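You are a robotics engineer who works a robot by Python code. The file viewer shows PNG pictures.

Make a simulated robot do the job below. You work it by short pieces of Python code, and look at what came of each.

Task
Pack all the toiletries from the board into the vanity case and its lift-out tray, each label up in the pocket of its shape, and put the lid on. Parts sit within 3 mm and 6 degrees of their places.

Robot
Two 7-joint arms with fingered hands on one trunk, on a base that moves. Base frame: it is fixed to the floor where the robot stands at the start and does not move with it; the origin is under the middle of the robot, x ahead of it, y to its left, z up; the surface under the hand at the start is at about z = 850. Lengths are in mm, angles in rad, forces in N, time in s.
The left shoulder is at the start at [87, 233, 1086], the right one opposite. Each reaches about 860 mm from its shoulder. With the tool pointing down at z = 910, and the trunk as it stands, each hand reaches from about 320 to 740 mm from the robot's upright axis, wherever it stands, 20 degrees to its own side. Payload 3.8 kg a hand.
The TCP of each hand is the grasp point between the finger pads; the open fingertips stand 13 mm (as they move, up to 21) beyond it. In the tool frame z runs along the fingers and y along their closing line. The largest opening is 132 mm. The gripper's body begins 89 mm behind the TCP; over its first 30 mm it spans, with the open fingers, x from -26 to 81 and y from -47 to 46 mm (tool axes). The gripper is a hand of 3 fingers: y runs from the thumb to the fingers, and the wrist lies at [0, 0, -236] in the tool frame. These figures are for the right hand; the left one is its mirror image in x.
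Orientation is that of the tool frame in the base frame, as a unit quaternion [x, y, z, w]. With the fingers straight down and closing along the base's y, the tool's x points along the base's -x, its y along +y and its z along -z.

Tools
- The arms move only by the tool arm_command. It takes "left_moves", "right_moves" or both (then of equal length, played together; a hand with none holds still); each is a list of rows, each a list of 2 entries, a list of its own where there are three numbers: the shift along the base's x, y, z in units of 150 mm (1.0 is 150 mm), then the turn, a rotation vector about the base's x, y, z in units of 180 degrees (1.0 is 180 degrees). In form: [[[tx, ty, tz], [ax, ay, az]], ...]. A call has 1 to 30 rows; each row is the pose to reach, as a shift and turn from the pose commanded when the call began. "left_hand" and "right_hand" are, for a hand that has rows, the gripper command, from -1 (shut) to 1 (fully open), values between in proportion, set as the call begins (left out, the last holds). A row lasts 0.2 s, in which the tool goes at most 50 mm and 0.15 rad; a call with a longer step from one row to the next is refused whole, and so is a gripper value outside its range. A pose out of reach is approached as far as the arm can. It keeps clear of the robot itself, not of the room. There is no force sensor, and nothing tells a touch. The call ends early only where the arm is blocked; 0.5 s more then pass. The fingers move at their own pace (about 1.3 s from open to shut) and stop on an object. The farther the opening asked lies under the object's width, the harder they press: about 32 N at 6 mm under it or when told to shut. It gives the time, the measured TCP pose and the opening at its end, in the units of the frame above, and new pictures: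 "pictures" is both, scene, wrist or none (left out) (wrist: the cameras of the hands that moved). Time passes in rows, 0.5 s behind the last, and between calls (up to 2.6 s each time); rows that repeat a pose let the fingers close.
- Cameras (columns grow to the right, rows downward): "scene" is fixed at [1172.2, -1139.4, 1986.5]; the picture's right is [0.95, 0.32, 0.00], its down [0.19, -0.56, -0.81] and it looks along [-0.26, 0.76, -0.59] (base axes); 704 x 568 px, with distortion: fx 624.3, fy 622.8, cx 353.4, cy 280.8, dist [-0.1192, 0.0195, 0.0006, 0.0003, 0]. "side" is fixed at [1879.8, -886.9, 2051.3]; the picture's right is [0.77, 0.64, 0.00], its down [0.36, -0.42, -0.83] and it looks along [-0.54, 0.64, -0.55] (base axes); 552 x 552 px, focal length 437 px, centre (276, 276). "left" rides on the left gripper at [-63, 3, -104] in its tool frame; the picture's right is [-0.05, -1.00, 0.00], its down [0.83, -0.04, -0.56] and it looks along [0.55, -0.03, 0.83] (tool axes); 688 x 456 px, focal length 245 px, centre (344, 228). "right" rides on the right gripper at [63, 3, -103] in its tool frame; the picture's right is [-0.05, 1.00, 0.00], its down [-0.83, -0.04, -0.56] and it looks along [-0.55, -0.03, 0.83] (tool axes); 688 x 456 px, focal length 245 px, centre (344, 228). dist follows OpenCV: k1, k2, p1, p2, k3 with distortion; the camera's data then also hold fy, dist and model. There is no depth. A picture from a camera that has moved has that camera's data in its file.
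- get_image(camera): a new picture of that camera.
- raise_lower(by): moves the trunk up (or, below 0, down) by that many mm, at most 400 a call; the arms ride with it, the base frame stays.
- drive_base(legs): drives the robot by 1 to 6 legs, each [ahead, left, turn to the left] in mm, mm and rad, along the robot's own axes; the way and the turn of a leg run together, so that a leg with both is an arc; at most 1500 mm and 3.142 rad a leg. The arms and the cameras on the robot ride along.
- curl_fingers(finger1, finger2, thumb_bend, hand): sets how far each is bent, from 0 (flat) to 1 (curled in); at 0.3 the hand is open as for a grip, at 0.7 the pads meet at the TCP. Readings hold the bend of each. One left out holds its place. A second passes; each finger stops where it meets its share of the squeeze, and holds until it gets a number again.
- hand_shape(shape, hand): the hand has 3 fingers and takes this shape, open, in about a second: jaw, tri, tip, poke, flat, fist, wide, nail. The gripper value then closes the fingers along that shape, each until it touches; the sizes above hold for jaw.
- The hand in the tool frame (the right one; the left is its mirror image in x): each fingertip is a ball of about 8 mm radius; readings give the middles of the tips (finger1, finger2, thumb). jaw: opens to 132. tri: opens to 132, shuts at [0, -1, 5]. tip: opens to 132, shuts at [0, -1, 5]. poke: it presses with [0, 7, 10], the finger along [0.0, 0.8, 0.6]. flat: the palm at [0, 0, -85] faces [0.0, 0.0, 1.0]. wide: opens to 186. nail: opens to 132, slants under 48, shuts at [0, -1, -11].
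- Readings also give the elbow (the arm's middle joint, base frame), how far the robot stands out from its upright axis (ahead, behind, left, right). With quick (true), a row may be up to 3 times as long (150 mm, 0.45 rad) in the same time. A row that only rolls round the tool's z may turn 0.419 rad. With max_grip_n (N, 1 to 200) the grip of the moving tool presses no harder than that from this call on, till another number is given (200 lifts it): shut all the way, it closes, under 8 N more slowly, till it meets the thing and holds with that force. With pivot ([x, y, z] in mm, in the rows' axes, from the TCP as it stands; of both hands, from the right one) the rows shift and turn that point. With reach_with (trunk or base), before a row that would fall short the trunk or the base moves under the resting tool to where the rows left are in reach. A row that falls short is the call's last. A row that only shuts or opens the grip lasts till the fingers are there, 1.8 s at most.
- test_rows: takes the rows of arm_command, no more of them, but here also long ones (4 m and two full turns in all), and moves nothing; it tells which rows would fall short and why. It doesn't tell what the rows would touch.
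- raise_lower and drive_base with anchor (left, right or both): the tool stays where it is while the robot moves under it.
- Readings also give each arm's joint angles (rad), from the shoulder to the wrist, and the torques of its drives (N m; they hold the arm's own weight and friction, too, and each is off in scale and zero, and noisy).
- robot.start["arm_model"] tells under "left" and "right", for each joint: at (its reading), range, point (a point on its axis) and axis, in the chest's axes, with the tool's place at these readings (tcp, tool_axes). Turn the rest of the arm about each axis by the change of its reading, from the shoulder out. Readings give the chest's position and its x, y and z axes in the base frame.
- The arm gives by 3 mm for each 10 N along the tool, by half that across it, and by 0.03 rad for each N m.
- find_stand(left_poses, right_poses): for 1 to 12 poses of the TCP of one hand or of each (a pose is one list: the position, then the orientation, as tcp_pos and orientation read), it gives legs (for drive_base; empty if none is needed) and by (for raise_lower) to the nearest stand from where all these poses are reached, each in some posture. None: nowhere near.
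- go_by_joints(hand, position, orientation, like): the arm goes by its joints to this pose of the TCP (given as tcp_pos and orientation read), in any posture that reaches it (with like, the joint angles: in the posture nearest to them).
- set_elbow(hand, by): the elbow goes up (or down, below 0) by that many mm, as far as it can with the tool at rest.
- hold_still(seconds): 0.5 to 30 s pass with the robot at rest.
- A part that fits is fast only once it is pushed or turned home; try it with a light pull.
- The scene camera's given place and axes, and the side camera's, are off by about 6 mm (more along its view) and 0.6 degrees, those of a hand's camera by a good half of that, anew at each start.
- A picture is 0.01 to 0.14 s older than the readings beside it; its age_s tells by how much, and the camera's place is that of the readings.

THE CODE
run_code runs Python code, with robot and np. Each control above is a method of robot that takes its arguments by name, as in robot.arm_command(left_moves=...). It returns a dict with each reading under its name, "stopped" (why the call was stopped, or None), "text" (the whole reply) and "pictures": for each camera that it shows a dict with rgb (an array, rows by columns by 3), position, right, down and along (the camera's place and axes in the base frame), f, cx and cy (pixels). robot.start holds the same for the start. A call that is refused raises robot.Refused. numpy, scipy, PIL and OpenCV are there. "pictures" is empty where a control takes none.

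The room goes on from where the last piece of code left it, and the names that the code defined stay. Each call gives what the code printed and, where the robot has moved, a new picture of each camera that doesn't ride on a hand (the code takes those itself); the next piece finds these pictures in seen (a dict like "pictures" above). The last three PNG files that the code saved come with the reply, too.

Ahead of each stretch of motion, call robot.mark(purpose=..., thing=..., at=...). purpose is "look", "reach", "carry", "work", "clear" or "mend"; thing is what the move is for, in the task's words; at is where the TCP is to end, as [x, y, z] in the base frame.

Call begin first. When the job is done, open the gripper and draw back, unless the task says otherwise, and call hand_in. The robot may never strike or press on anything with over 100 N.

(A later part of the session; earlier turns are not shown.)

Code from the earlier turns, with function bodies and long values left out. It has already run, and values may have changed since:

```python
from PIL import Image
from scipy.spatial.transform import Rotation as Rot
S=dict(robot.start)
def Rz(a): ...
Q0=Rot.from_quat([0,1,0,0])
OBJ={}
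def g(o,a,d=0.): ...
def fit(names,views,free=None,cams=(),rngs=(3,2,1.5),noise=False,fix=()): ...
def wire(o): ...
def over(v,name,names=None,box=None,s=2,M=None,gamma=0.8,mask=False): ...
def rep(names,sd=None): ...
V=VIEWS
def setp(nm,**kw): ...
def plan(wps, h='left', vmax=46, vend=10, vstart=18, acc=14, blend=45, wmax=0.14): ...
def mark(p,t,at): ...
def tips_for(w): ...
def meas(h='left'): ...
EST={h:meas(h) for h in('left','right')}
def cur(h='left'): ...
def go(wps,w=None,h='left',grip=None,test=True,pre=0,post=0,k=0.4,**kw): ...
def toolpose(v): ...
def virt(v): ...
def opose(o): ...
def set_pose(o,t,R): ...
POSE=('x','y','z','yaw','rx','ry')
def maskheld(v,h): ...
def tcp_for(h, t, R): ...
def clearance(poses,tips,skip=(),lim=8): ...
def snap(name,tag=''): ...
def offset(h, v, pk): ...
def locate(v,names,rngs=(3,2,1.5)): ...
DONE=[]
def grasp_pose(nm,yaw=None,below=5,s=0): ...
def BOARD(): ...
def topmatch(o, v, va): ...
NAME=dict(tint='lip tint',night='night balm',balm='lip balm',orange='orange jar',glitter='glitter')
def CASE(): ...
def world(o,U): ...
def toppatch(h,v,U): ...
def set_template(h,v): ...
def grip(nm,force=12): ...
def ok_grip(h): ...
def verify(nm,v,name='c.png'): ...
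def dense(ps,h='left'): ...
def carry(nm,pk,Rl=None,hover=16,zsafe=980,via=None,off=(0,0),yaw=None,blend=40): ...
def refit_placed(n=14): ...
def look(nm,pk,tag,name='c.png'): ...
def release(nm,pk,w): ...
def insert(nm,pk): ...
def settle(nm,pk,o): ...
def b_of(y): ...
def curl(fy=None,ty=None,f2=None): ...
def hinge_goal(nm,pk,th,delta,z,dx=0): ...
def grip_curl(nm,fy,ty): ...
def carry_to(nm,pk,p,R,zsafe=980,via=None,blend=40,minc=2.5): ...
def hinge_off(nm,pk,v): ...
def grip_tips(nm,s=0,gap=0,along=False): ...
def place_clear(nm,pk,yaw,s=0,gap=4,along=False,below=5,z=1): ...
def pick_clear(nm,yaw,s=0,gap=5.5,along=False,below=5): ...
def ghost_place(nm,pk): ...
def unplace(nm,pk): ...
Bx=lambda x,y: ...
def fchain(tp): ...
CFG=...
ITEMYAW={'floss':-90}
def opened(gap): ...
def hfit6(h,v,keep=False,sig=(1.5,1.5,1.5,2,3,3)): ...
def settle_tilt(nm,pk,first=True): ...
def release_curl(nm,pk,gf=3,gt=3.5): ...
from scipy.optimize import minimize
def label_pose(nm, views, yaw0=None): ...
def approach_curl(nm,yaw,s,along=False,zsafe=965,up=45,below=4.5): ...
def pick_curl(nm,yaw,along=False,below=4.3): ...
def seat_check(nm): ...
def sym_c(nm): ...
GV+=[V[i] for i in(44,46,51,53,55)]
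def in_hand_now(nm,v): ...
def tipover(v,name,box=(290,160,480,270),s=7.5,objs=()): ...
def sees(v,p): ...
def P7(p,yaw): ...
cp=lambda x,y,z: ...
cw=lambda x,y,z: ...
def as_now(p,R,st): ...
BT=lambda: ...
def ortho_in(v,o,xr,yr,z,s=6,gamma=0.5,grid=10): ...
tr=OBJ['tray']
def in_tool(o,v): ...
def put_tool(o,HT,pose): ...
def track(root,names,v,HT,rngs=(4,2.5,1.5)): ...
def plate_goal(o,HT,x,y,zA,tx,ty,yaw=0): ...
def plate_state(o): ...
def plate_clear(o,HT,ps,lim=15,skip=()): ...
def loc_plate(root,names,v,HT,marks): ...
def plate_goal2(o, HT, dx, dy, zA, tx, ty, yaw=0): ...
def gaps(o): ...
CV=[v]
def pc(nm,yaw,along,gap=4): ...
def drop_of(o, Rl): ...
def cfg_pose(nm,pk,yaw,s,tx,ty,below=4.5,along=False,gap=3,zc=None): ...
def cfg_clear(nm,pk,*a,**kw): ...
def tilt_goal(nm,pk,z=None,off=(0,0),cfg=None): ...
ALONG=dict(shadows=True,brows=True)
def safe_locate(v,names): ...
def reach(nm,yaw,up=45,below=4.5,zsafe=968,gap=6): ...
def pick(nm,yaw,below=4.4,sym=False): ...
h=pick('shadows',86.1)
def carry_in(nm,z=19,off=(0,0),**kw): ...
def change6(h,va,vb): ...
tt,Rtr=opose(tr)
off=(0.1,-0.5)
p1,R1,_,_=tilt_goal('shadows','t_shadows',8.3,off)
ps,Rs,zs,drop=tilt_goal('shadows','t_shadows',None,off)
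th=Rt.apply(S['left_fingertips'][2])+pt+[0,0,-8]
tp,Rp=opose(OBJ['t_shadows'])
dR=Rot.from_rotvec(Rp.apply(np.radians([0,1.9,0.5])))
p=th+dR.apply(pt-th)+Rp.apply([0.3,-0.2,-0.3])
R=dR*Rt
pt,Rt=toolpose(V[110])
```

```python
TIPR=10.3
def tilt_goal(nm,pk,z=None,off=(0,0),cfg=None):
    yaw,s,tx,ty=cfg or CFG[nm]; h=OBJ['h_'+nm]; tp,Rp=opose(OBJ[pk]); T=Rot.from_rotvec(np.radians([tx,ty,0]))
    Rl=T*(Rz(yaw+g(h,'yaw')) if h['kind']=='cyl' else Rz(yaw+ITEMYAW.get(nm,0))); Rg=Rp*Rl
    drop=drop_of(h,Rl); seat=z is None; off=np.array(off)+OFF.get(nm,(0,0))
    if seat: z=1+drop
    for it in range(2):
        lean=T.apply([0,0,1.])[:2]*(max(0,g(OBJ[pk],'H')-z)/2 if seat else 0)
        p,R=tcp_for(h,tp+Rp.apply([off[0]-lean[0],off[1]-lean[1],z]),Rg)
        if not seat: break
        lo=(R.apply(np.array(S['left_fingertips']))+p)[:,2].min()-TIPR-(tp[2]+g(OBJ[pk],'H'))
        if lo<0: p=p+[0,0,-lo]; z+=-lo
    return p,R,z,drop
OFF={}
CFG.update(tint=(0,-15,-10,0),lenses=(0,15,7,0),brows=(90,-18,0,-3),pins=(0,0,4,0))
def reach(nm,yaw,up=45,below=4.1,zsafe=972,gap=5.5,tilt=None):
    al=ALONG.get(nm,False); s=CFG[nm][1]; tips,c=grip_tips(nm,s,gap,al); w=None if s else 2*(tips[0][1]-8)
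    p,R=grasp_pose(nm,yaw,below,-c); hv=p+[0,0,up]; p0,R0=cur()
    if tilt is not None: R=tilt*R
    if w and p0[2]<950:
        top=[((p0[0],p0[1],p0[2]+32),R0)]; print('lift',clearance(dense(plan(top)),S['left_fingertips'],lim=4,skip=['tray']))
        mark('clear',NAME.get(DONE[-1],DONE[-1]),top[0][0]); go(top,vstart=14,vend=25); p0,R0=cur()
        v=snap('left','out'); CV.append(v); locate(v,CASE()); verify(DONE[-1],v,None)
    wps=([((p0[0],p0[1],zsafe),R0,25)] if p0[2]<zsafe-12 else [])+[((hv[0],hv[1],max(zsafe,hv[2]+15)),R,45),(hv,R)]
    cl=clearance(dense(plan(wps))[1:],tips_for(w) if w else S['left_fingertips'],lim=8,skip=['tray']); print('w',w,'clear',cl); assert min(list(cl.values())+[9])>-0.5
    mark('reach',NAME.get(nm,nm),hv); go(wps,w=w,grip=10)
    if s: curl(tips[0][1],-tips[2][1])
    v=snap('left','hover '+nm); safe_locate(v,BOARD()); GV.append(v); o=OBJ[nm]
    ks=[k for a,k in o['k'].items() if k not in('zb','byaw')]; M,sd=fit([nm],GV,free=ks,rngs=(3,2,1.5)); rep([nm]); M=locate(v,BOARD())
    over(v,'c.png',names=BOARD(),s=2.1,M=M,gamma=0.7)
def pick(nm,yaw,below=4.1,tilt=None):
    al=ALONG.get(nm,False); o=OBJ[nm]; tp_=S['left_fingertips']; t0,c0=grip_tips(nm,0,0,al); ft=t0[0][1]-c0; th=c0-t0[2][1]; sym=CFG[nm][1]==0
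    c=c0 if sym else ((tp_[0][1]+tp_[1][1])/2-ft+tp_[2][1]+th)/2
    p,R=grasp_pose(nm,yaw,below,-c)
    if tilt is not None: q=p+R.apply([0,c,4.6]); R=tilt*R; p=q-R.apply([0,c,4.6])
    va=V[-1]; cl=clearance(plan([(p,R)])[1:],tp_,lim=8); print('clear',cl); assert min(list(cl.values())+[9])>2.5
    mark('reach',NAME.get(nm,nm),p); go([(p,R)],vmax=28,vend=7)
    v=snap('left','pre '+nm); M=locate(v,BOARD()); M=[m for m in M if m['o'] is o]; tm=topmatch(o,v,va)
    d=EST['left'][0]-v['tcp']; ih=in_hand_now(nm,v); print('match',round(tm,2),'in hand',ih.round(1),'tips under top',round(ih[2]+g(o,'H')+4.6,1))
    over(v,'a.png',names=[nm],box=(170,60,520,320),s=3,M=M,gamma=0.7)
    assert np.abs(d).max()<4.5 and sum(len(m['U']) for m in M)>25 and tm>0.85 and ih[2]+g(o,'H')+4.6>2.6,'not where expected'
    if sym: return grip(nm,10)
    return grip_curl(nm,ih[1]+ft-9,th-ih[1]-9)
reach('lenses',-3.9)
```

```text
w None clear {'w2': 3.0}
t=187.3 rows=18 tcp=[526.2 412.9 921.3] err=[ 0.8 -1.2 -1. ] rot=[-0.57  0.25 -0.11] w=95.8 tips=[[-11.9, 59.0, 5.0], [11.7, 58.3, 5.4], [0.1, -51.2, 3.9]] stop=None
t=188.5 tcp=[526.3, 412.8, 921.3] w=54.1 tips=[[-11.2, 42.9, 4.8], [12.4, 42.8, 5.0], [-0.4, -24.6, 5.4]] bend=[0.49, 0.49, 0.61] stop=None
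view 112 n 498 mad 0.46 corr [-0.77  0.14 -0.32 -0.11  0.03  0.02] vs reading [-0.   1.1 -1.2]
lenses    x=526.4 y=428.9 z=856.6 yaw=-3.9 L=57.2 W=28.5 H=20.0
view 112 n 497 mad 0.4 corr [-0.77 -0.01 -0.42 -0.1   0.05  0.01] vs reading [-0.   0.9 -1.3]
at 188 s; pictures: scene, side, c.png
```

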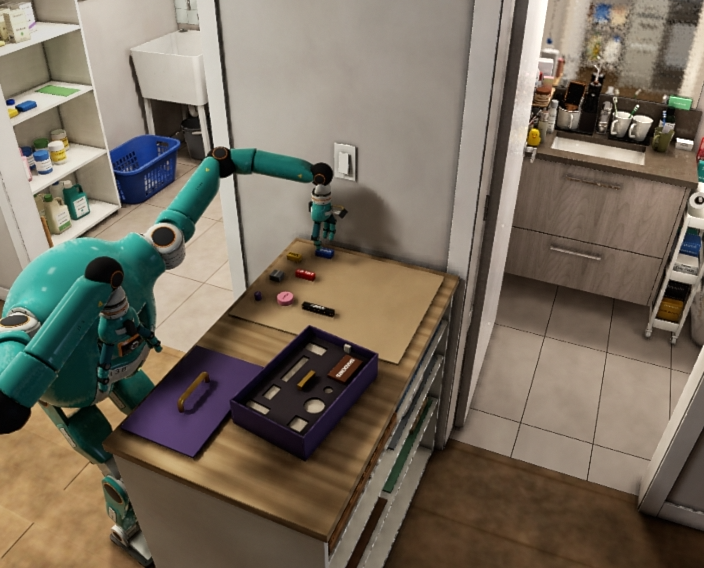

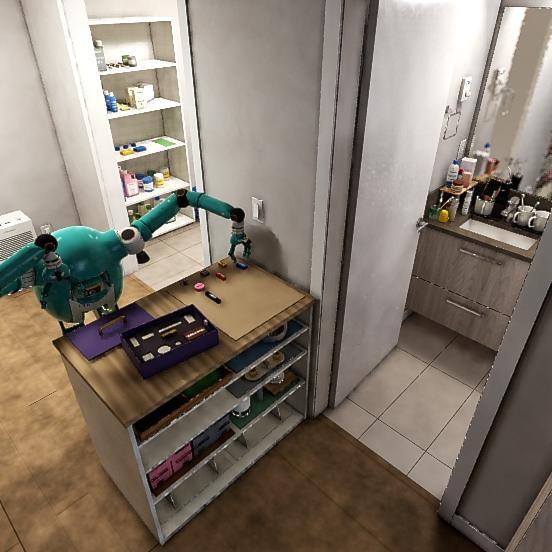

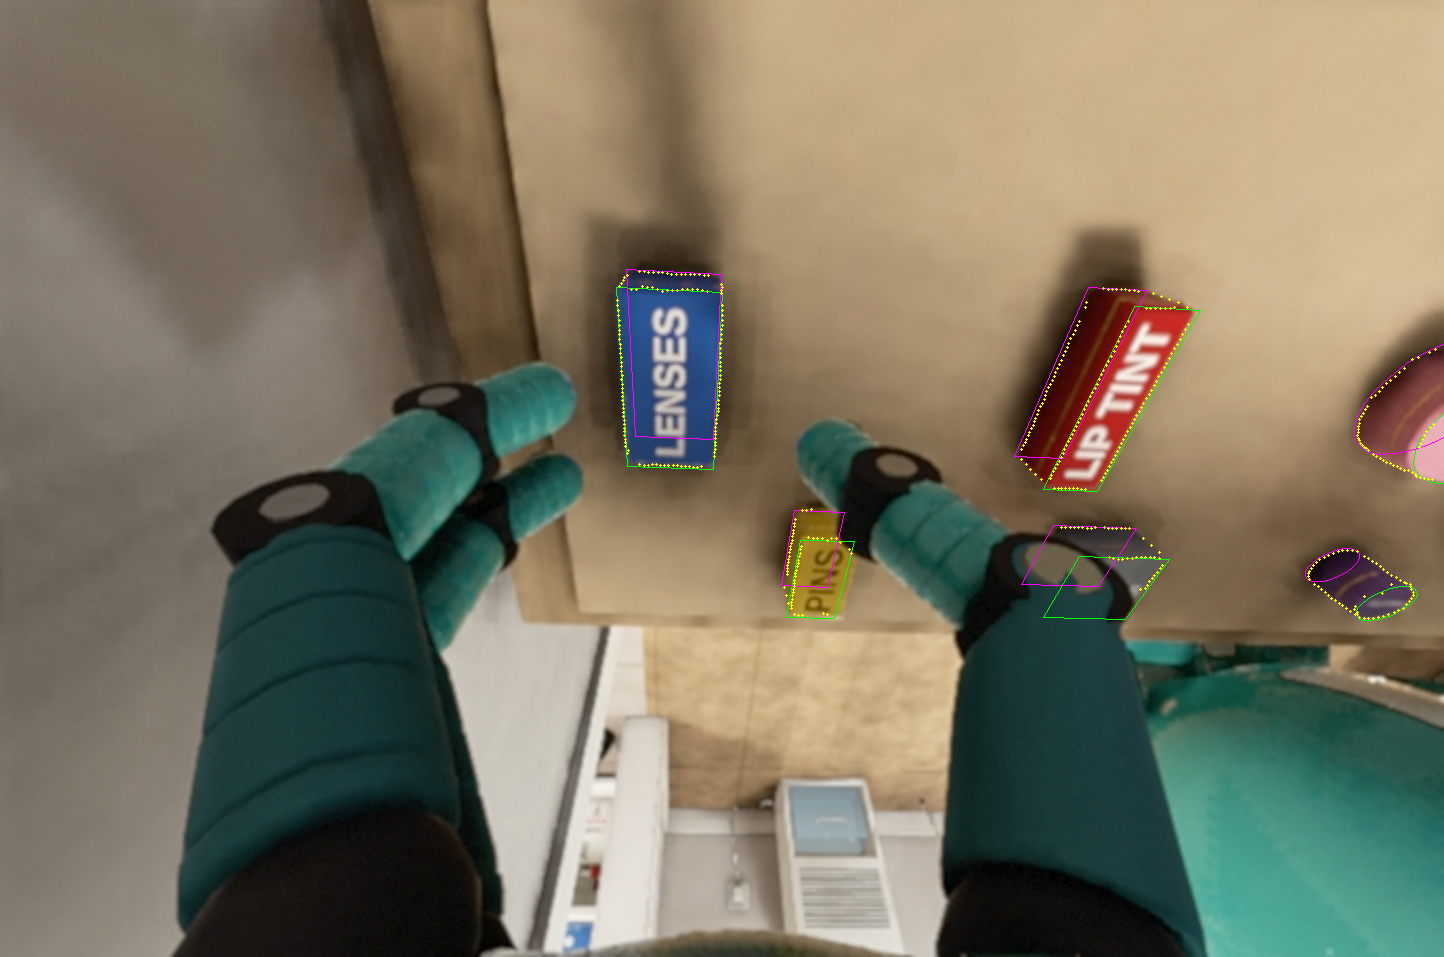

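```python
r=robot.test_rows(left_moves=[[[0,0,0],[0,0,0]]]); print(r['text'])
print(S['left_tcp_pos'],meas('left')[1].apply(S['left_fingertips'])+S['left_tcp_pos'])
v2=snap('left','hover lenses 2')
a=over(V[-2],None,names=[],box=(220,110,480,300),s=3,gamma=0.7); b=over(v2,None,names=[],box=(220,110,480,300),s=3,gamma=0.7)
I=Image.new('RGB',(2*a.width,a.height)); I.paste(a,(0,0)); I.paste(b,(a.width,0)); I.save('a.png')
```

```text
every row is in reach
left fingertips at the last pose, as now bent (base frame): [[541.0, 456.0, 913.0], [517.0, 457.0, 913.0], [524.0, 388.0, 914.0]]
[526.3, 412.8, 921.3] [[540.45294855 454.76133069 916.02451196]
 [516.90313454 456.31166019 915.91164708]
 [524.95446197 388.18031533 916.14823774]]
at 188 s; pictures: scene, side, a.png
```

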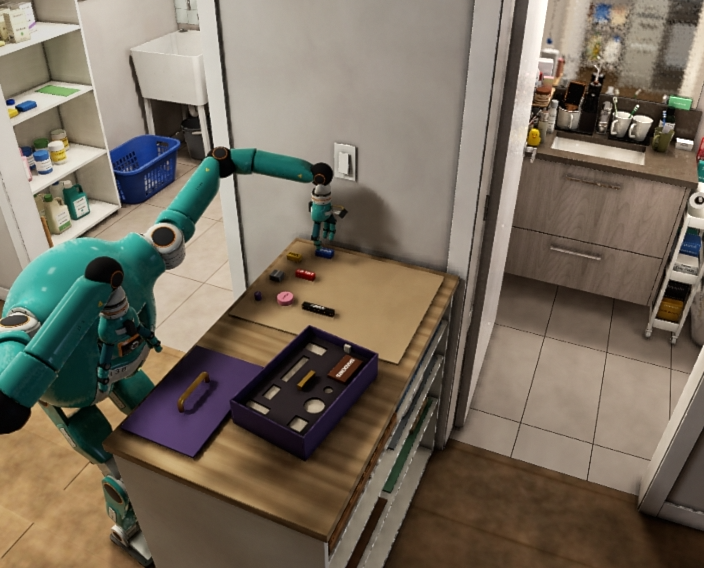

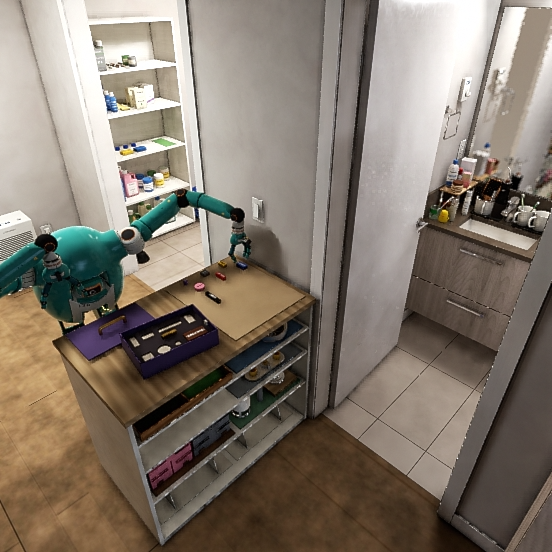

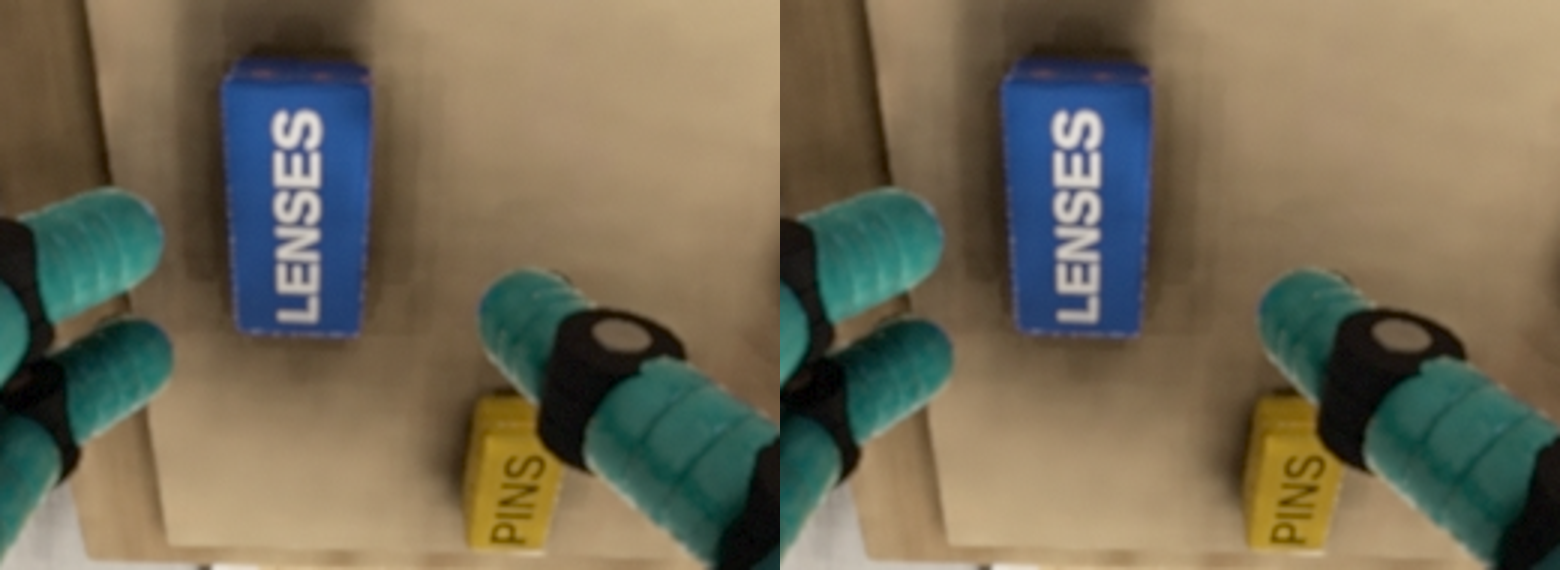

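```python
def pick(nm,yaw,below=4.1,tilt=None,force=13):
    al=ALONG.get(nm,False); o=OBJ[nm]; tp_=S['left_fingertips']; t0,c0=grip_tips(nm,0,0,al); ft=t0[0][1]-c0; th=c0-t0[2][1]; s=CFG[nm][1]
    cf=min(tp_[0][1],tp_[1][1])-ft-5; ct=tp_[2][1]+th+5    # the thing's middle may lie between ct and cf
    c=c0 if s==0 else (cf+ct)/2 if cf<ct else cf if s>0 else ct
    p,R=grasp_pose(nm,yaw,below,-c)
    if tilt is not None: q=p+R.apply([0,c,4.6]); R=tilt*R; p=q-R.apply([0,c,4.6])
    va=V[-1]; cl=clearance(plan([(p,R)])[1:],tp_,lim=8); print('c',round(c,1),'clear',cl); assert min(list(cl.values())+[9])>2.5
    mark('reach',NAME.get(nm,nm),p); go([(p,R)],vmax=28,vend=7,grip=force)
    v=snap('left','pre '+nm); M=locate(v,BOARD()); M=[m for m in M if m['o'] is o]; tm=topmatch(o,v,va)
    d=EST['left'][0]-v['tcp']; ih=in_hand_now(nm,v); print('match',round(tm,2),'in hand',ih.round(1),'tips under top',round(ih[2]+g(o,'H')+4.6,1))
    over(v,'a.png',names=[nm],box=(170,60,520,320),s=3,M=M,gamma=0.7)
    assert np.abs(d).max()<4.5 and sum(len(m['U']) for m in M)>25 and tm>0.85 and ih[2]+g(o,'H')+4.6>2.6,'not where expected'
    if s==0: return grip(nm,10)
    a,b=(4,12) if s>0 else (12,4)
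    return grip_curl(nm,ih[1]+ft-a,th-ih[1]-b)
h=pick('lenses',-3.9)
```

```text
c 15.5 clear {'lenses': 5.0}
t=189.8 rows=4 tcp=[524.7 413.1 876.4] err=[-0.7 -0.3 -0.7] rot=[-0.47 -0.21 -0.11] w=43.1 tips=[[-11.2, 42.9, 4.8], [12.4, 42.8, 5.0], [0.4, -14.0, 4.5]] stop=None
view 114 n 496 mad 0.54 corr [ 1.36  0.39 -0.53 -0.11 -0.07  0.05] vs reading [ 0.1  0.2 -0.5]
match 1.08 in hand [  0.5  15.9 -19.2] tips under top 5.4
t=190.6 tcp=[524.6, 413.1, 876.9] w=27.9 tips=[[-11.1, 39.2, 6.1], [12.3, 38.7, 5.7], [0.3, -2.5, -0.6]] bend=[0.51, 0.51, 0.73] stop=None
moved by closing [-0.59  2.91 -0.46] ncc 0.977 in hand [ -0.11  18.81 -19.15  -0.48   0.55   0.32]
at 191 s; pictures: scene, side, a.png, b.png
```

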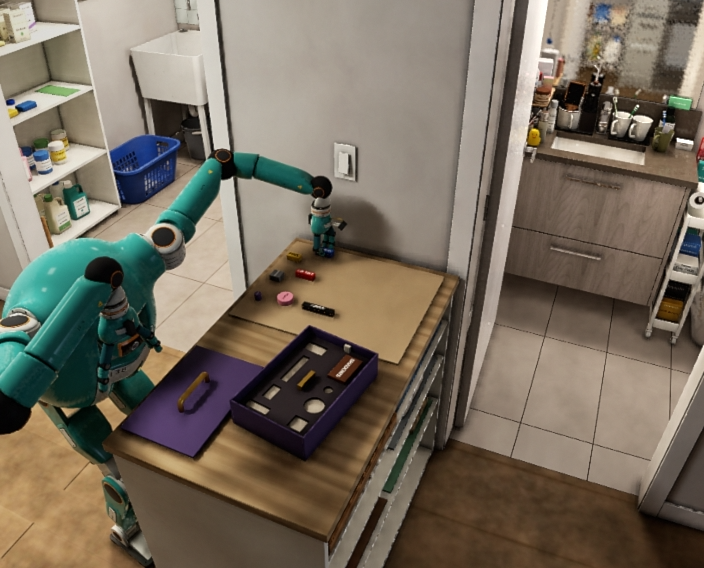

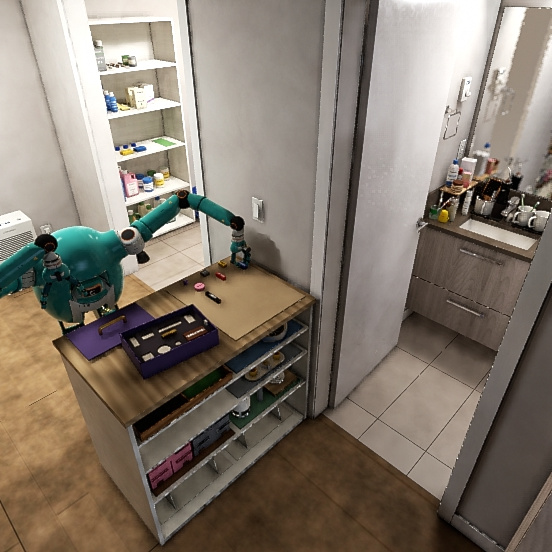

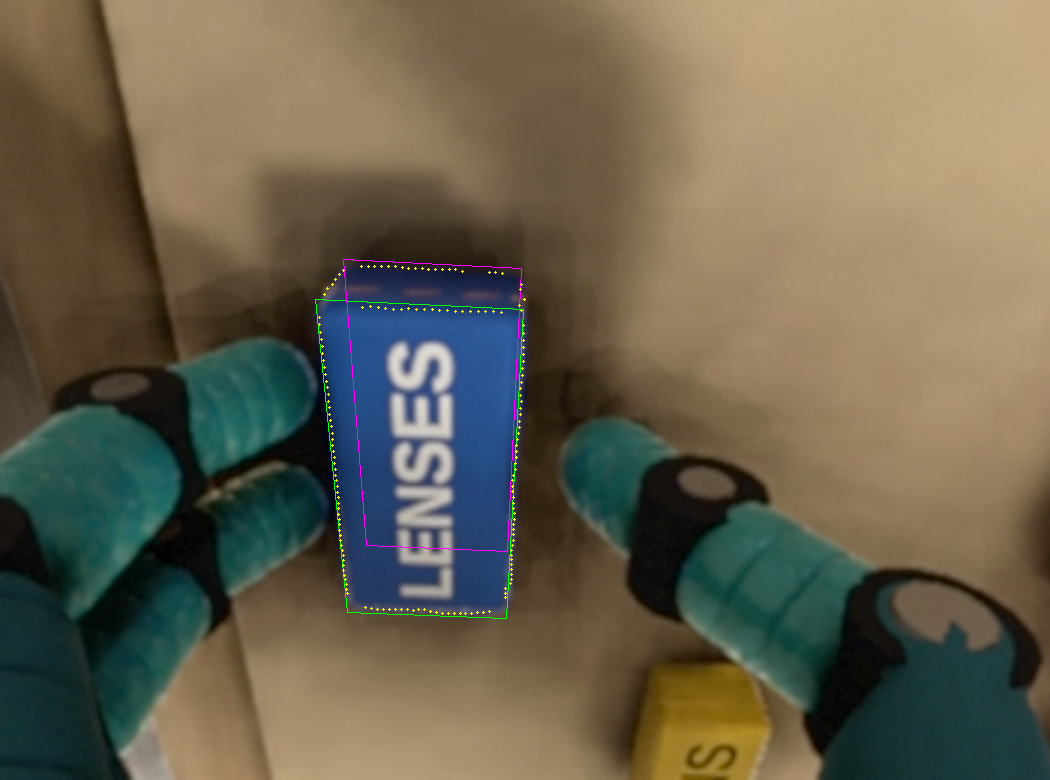

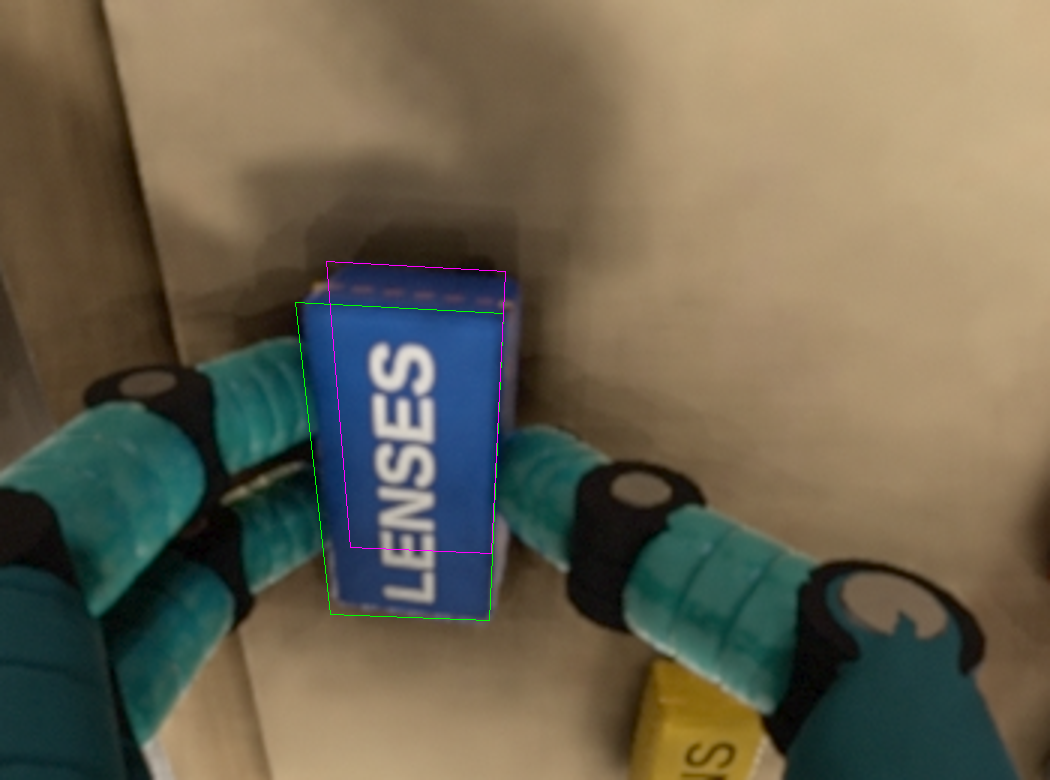

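```python
def pose6(h,v,st=None,upd=True):
    x0=np.array([g(h,a) for a in POSE]); T=h['TT']-h['TT'].mean(); T/=np.linalg.norm(T); Ht=g(h,'H')
    def put(d):
        # turn about the top's middle, so that shift and turn don't mix
        setp(h['name'],**dict(zip(POSE,x0))); top=world(h,[0,0,1.]); setp(h['name'],**dict(zip(POSE[3:],x0[3:]+d[3:])))
        t=opose(h)[0]+top+d[:3]-world(h,[0,0,1.]); setp(h['name'],x=t[0],y=t[1],z=t[2])
    def f(d):
        put(np.asarray(d,float)); p=toppatch(h,v,h['TU']); p=p-p.mean(); return -p@T/np.linalg.norm(p)
    if st is None: st=min(([a,b,0,c,0,0] for a in range(-3,4) for b in range(-5,6) for c in(-3,0,3)),key=f)
    r=minimize(f,st,method='Nelder-Mead',options=dict(maxfev=3000,xatol=0.01,fatol=1e-7,initial_simplex=np.array(st)+np.vstack([np.zeros(6),np.diag([.7,.7,.7,1,3,3])])))
    put(r.x); x=np.array([g(h,a) for a in POSE]); print('pose6',x.round(2),'change',r.x.round(2),'ncc',round(-r.fun,4))
    if not upd: put(np.zeros(6))
    return x
def retake(nm,vpre,v):
    h=OBJ['h_'+nm]; pt,Rt=toolpose(vpre); Hh=Rt*Q0.inv(); t,R=opose(OBJ[nm]); set_pose(h,Hh.inv().apply(t-pt),Hh.inv()*R)
    if h['kind']=='cyl': setp(h['name'],yaw=0)
    set_template(h,vpre); return pose6(h,v)
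x=retake('lenses',V[-2],V[-1])
x2,im=hfit6(h,V[-1],sig=(1,1,1,1,4,4)); print(x2.round(2))
over(virt(V[-1]),'b.png',names=[h['name']],box=(220,110,420,300),s=4.5,gamma=0.6)
```

```text
pose6 [  0.54  16.31 -17.98  -0.46  -6.18   0.33] change [ 0.05  2.76  1.06 -0.44 -6.74  0.  ] ncc 0.9965
[  0.63  15.85 -17.69  -0.21  -6.16  -2.15]
at 191 s; pictures: b.png
```

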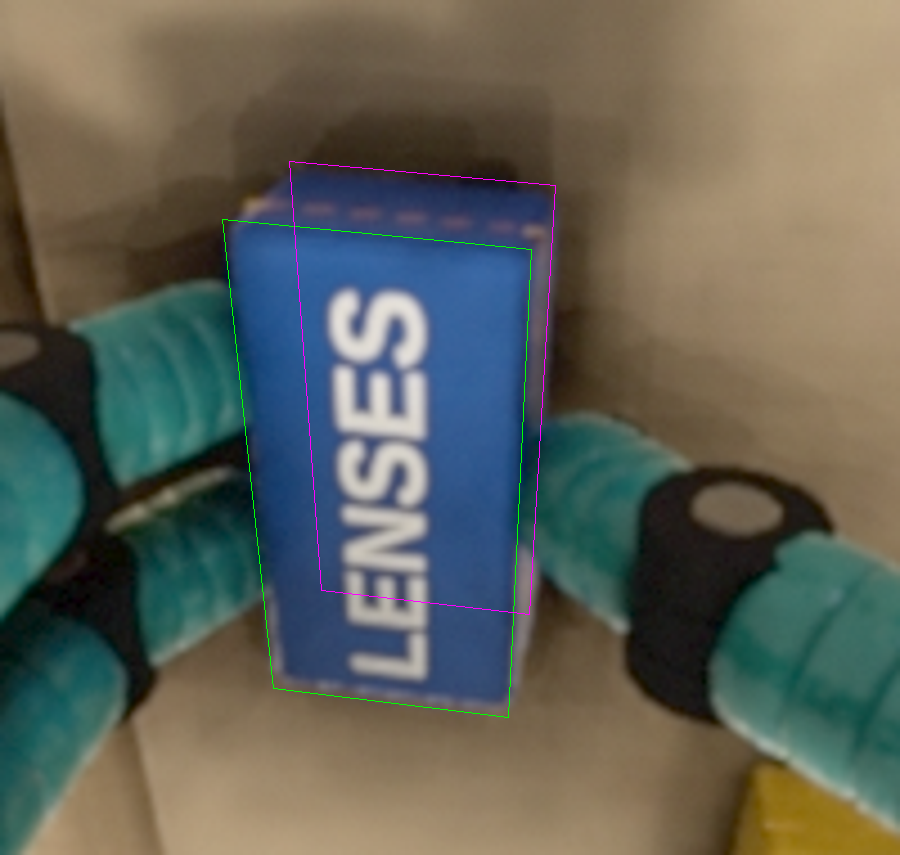

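```python
set_template(h,V[-1]); maskheld(V[-1],h)
def scan_tilt(nm,L):
    for tx,ty in L:
        c=CFG[nm][:2]+(tx,ty); ps,Rs,zs,drop=tilt_goal(nm,'t_'+nm,cfg=c); print((tx,ty),'edges',round(zs-drop,1),round(zs+drop,1),clearance([(ps,Rs)],S['left_fingertips'],lim=9))
scan_tilt('lenses',[(a,0) for a in(0,2,3,4,6)])
CFG['lenses']=(0,15,3,0); OFF['lenses']=(0,-0.2)
o=carry_in('lenses',20,(0,-1.5),zsafe=970); pose6(h,V[-1],st=np.zeros(6),upd=False)
```

```text
(0, 0) edges 2.8 2.8 {'w2': 2.0, 'tray': 2.0}
(2, 0) edges 1.5 2.5 {'w2': 3.1, 'tray': 2.0}
(3, 0) edges 1.0 2.5 {'w2': 3.7, 'tray': 2.0}
(4, 0) edges 1.2 3.2 {'w2': 4.6, 'tray': 2.0}
(6, 0) edges 1.4 4.4 {'w2': 6.2, 'tray': 1.7}
seat z 1.8 drop 0.7 {'w2': 3.9, 'tray': 2.0}
clear {} held {}
t=194.5 rows=17 tcp=[683.5 -65.  932.2] err=[0.4 1.4 0.7] rot=[0.33 0.12 0.19] w=27.6 tips=[[-12.0, 38.6, 6.0], [12.3, 38.7, 5.7], [0.3, -2.5, -0.6]] stop=None
slip [ 0.41 -0.19  0.12] ncc 0.979 edge mad 0.6 100
view 116 n 366 mad 0.18 corr [ 0.96 -0.68  0.14  0.17  0.    0.23] vs reading [ 0.5 -0.2  0.2]
view 116 n 366 mad 0.18 corr [ 0.96 -0.68  0.14  0.17  0.    0.23] vs reading [ 0.5 -0.2  0.2]
offset [ 0.93 -0.42 20.94] [3.35 0.13 0.37]
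pose6 [  0.63  16.21 -18.5   -0.31  -6.16   0.33] change [-0.32  0.08 -0.52  0.03  0.02  0.  ] ncc 0.9811
at 194 s; pictures: scene, side, c.png
```

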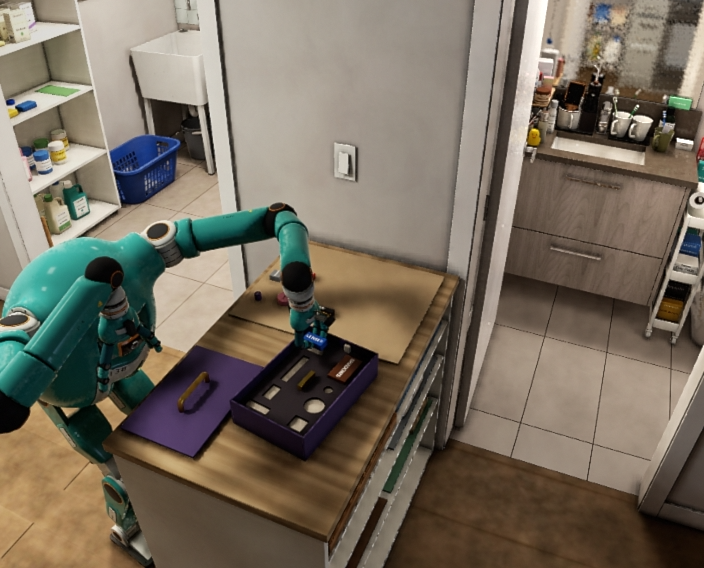

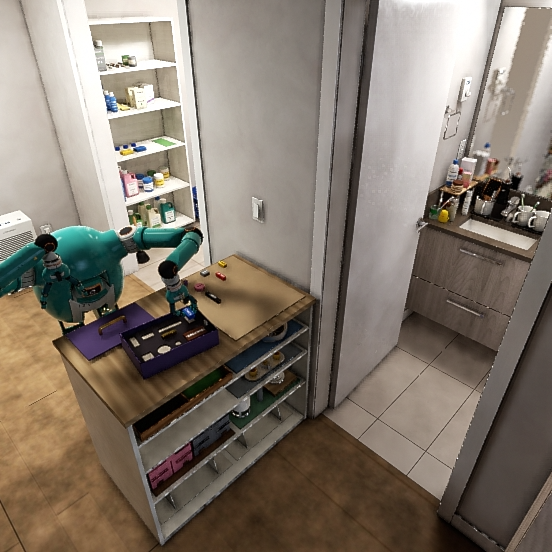

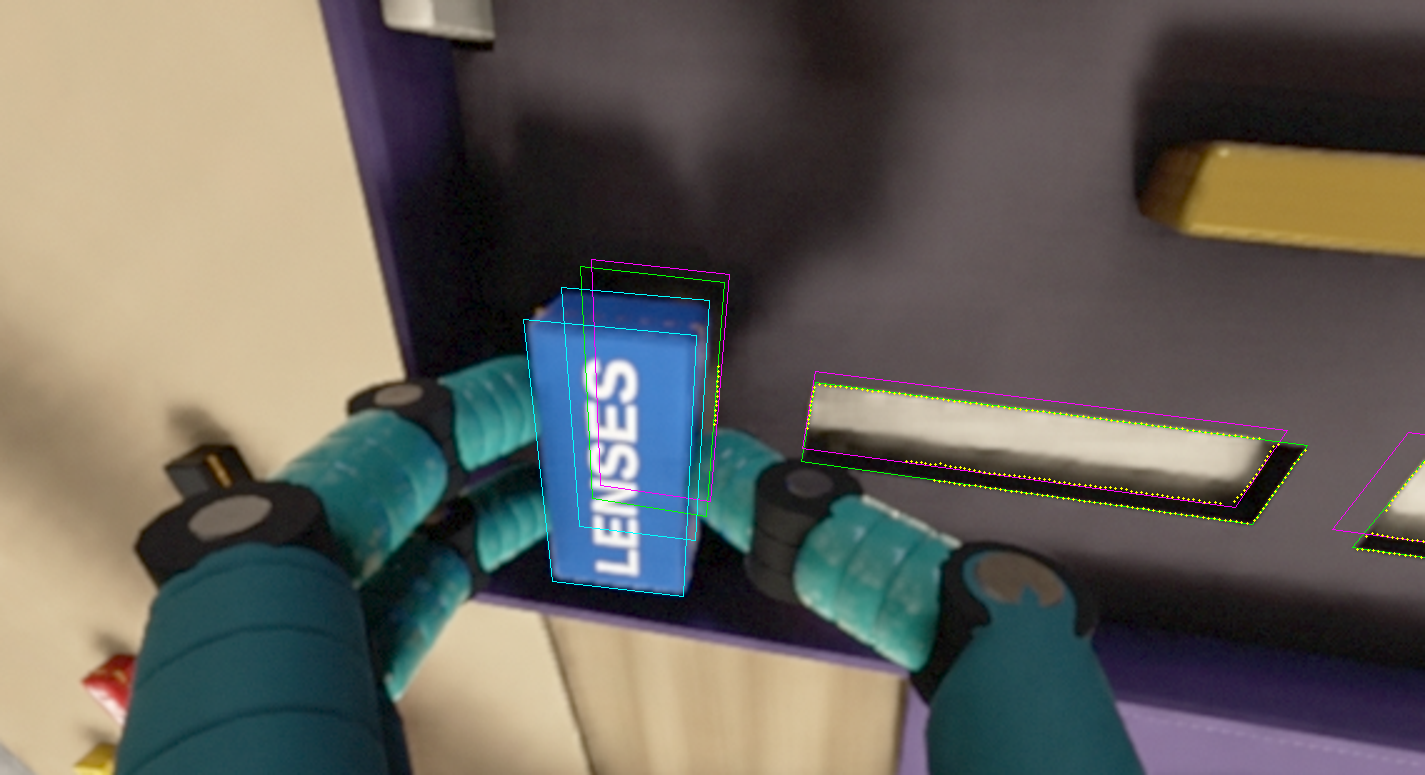

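```python
def CASE(): return [k for k in OBJ if k.startswith(('p_','t_')) and OBJ[k]['t1']>1e8 and '@' not in k]+['tab']
pose6(h,V[-1],st=np.zeros(6)); set_template(h,V[-1]); M=locate(V[-1],CASE()); print(offset(h,V[-1],'t_lenses'))
CFG['lenses']=(0,15,3.5,0)
o,zs=settle_tilt('lenses','t_lenses')
```

```text
pose6 [  0.63  16.21 -18.5   -0.31  -6.16   0.33] change [-0.32  0.08 -0.52  0.03  0.02  0.  ] ncc 0.9811
view 116 n 490 mad 0.25 corr [ 0.77 -0.7   0.02  0.12 -0.21  0.23] vs reading [ 0.3 -0.2  0. ]
(array([ 0.49, -0.31, 20.32]), array([ 3.36, -0.09,  0.41]))
clear {}
t=195.1 rows=2 tcp=[683.8 -65.3 921.8] err=[ 0.5 -0.4 -0.8] rot=[ 0.33  0.22 -0.34] w=27.6 tips=[[-12.0, 38.6, 6.0], [12.3, 38.7, 5.7], [0.3, -2.5, -0.6]] stop=None
slip [ 0. -0.  0.] ncc 1.0 edge mad 0.5 97
view 117 n 421 mad 0.24 corr [-0.55 -0.58 -0.09  0.04 -0.17  0.07] vs reading [-1.1 -1.2 -0.2]
offset [-0.19 -1.63  9.84] [ 3.83  0.21 -0.22]
seat z 1.9 clear {'w2': 4.9, 'tray': 2.5}
t=195.7 rows=2 tcp=[684.3 -64.8 917.1] err=[1.  0.1 3.4] rot=[-0.27  0.11  0.35] w=27.5 tips=[[-12.0, 39.6, 6.0], [12.3, 38.7, 5.7], [0.3, -2.5, -0.6]] stop=None
slip [-0.04  0.16 -0.11] ncc 0.997 edge mad 0.53 99
view 118 n 383 mad 0.25 corr [-0.52  0.44 -0.31  0.05 -0.13 -0.05] vs reading [-0.2 -0.6 -1.7]
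offset [ 0.84 -0.3   3.46] [ 3.27 -0.05  0.22]
low edge over floor 2.6 high edge 4.3
at 196 s; pictures: scene, side, a.png, b.png
```

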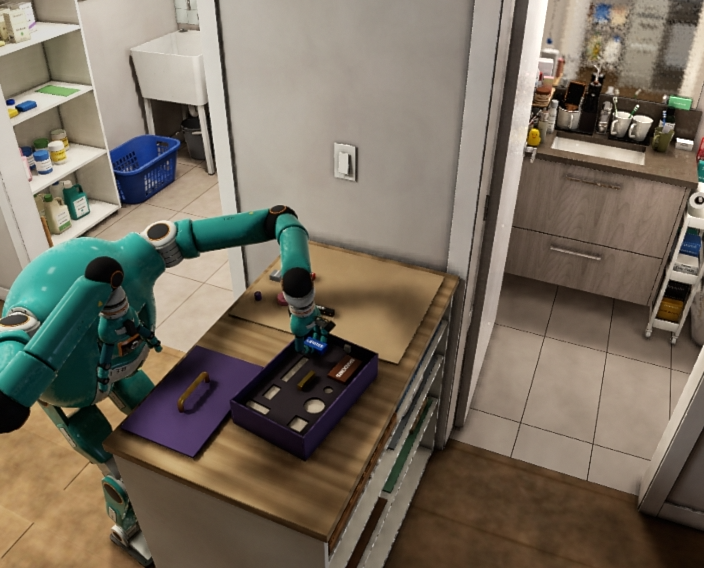

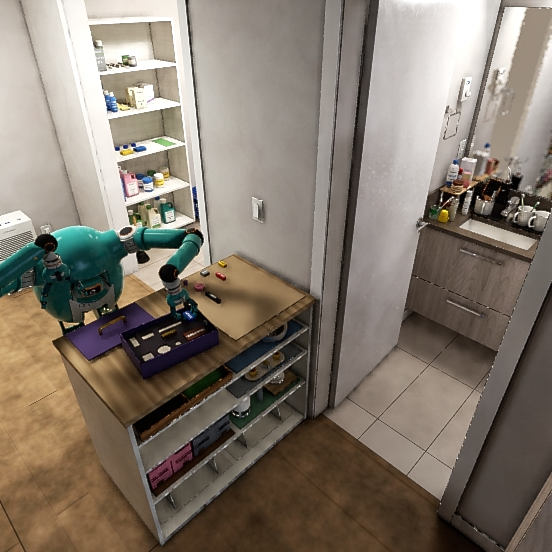

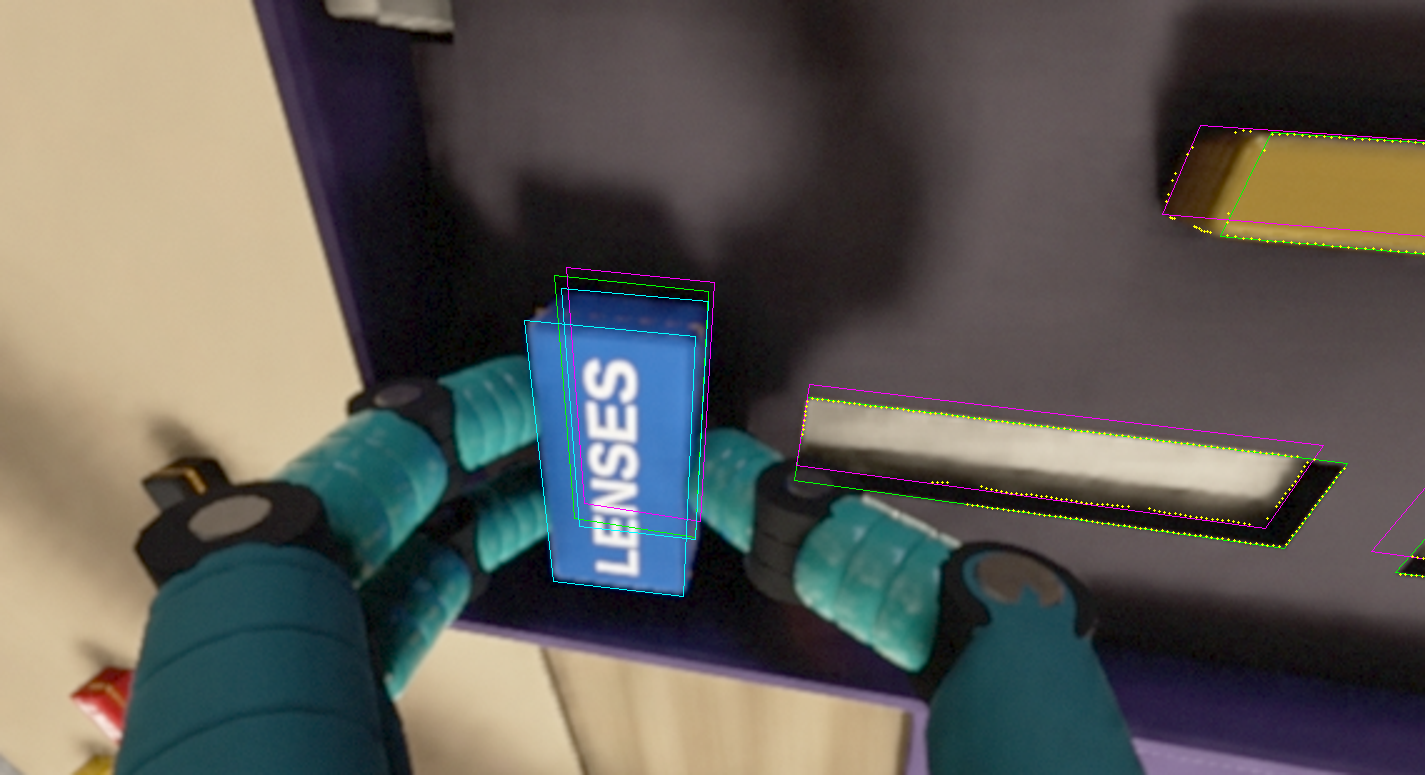

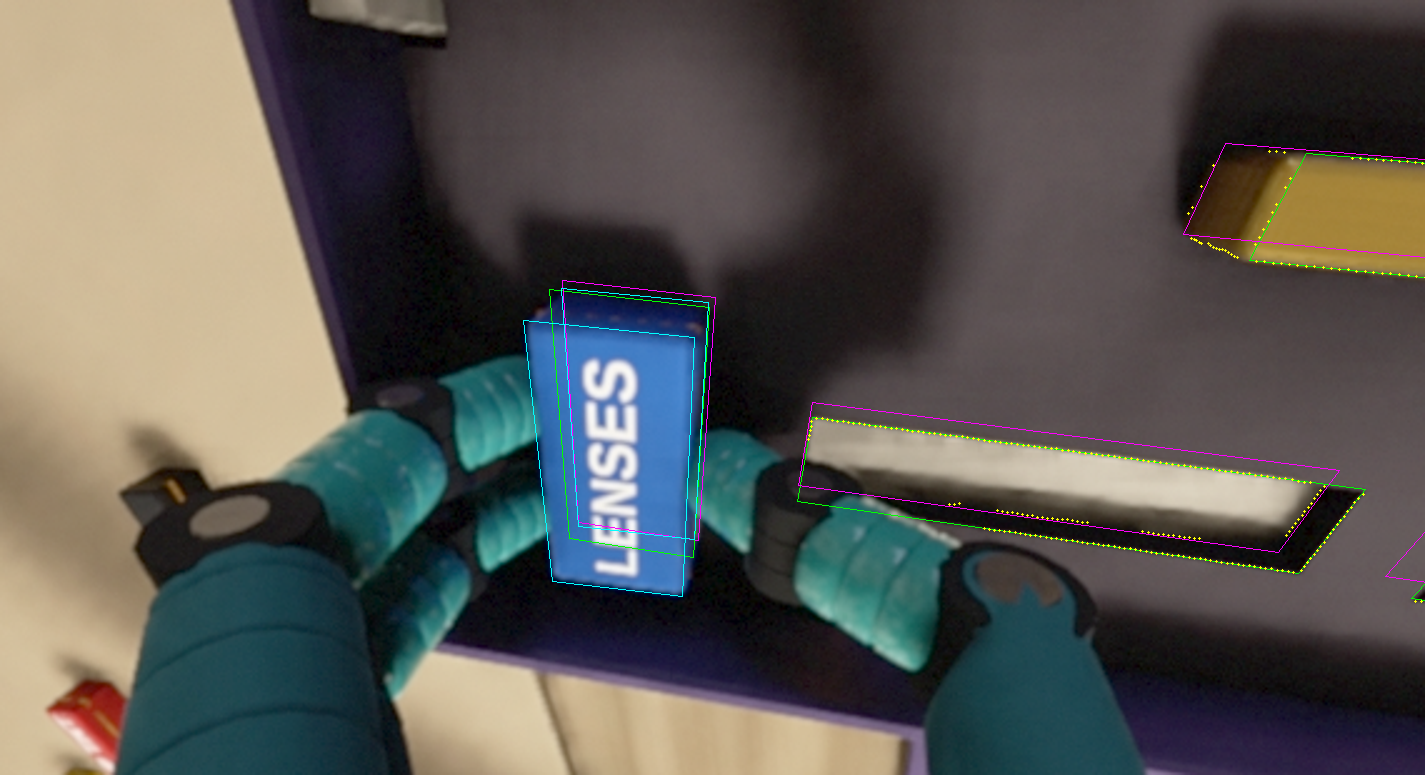

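```python
def release_bend(nm,gf=3,gt=3.5):
    t=S['left_fingertips']; mark('clear',NAME.get(nm,nm),cur()[0])
    r=robot.curl_fingers(hand='left',finger1=b_of(t[0][1]+1.2+gf),finger2=b_of(t[1][1]+1.2+gf),thumb_bend=b_of(-t[2][1]+1.5+gt)); S.update(r)
    print(S['t'],S['left_tcp_pos'],S['left_fingertips'],S['left_bend'],r['stopped']); release(nm,'t_'+nm,None); seat_check(nm)
release_bend('lenses',2.5,3)
```

```text
197.0 [683.8, -63.7, 918.3] [[-11.2, 43.1, 6.0], [12.3, 42.4, 5.9], [0.1, -6.4, 0.8]] [0.49, 0.49, 0.72] None
view 119 n 388 mad 0.24 corr [ 0.07 -0.65 -0.29  0.01 -0.12 -0.03] vs reading [ 0.7 -0.9 -0.4]
seated? lenses top off [0.2 0.3 0.3] yaw/tilt [-0.6  1.  -1.5] edges 130
lenses seated fit [ 0.8  0.5 -0.2] ncc 0.993 | free [ 0.4  1.  -0.6 -0.2  0.7  0. ] ncc 0.995
at 197 s; pictures: scene, side, c.png
```

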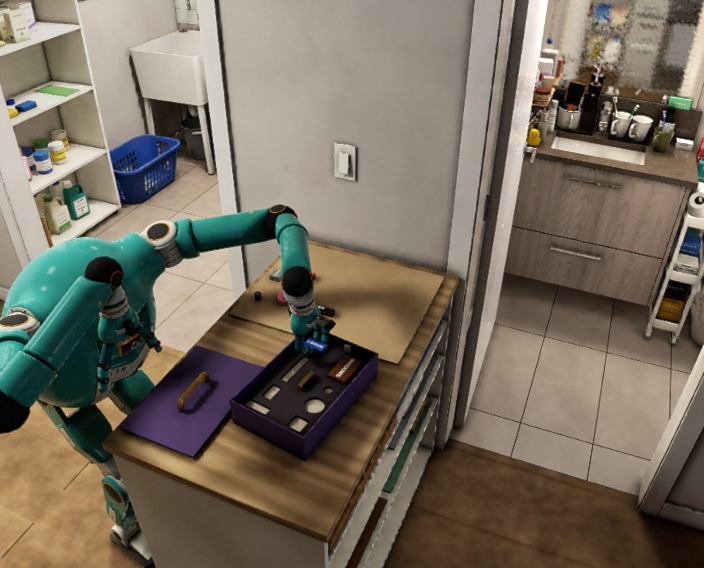

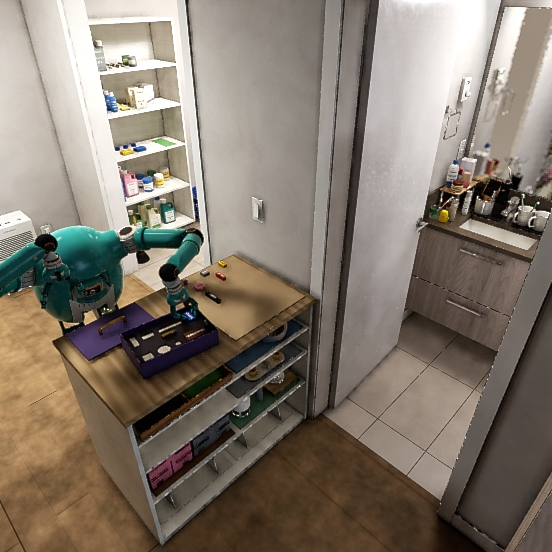

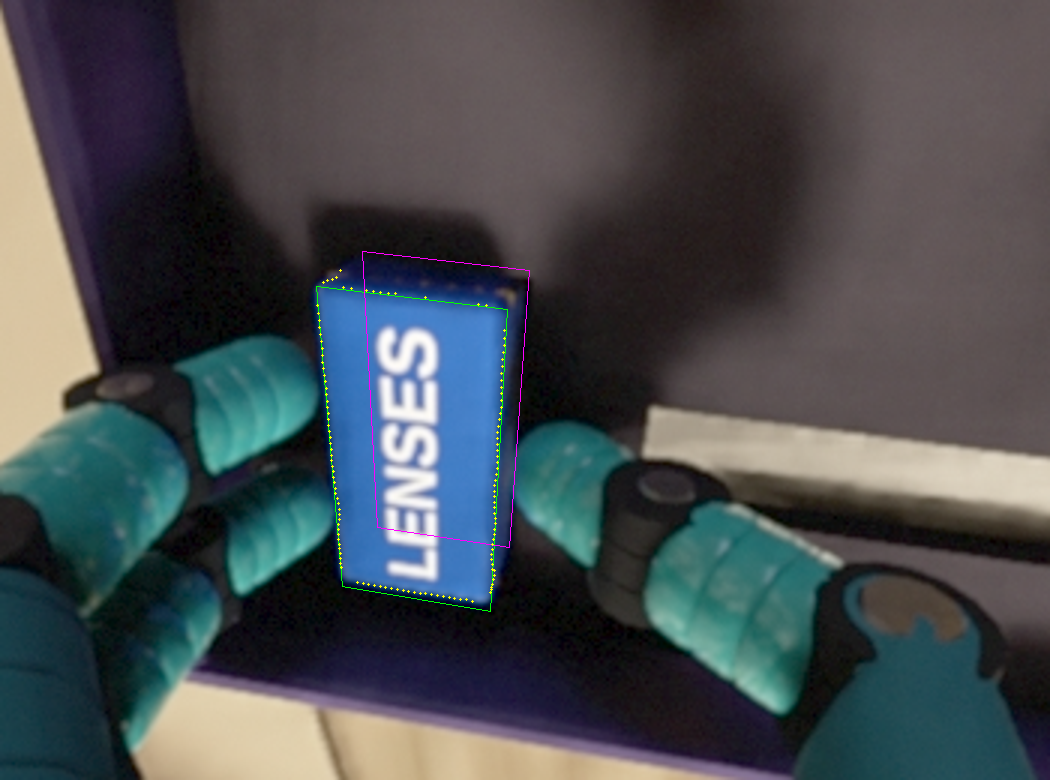

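```python
CFG['tint']=(0,-13,-8,0); TT=Rot.from_rotvec(Rz(-3.9).apply(np.radians([-4,0,0])))
reach('tint',-3.9,below=5.2,tilt=TT)
```

```text
w None clear {}
t=200.2 rows=14 tcp=[514.2 305.3 919. ] err=[-3.4 -0.2 -3. ] rot=[-0.01  0.2  -0.35] w=39.2 tips=[[-12.6, 44.4, 5.3], [11.9, 43.3, 4.9], [-1.0, -8.4, 4.1]] stop=None
t=201.5 tcp=[514.1, 305.2, 919.1] w=43.8 tips=[[-11.8, 30.0, 6.9], [12.3, 29.0, 6.9], [-0.1, -27.0, 3.6]] bend=[0.56, 0.57, 0.58] stop=None
view 120 n 384 mad 0.29 corr [-0.58  0.76  0.08 -0.08  0.05 -0.04] vs reading [ 0.3  1.2 -0.2]
tint      x=516.8 y=292.5 z=856.6 yaw=-3.9 L=61.7 W=18.8 H=21.1
view 120 n 387 mad 0.28 corr [-0.56  0.81  0.12 -0.08  0.05 -0.04] vs reading [ 0.3  1.3 -0.2]
at 201 s; pictures: scene, side, c.png
```

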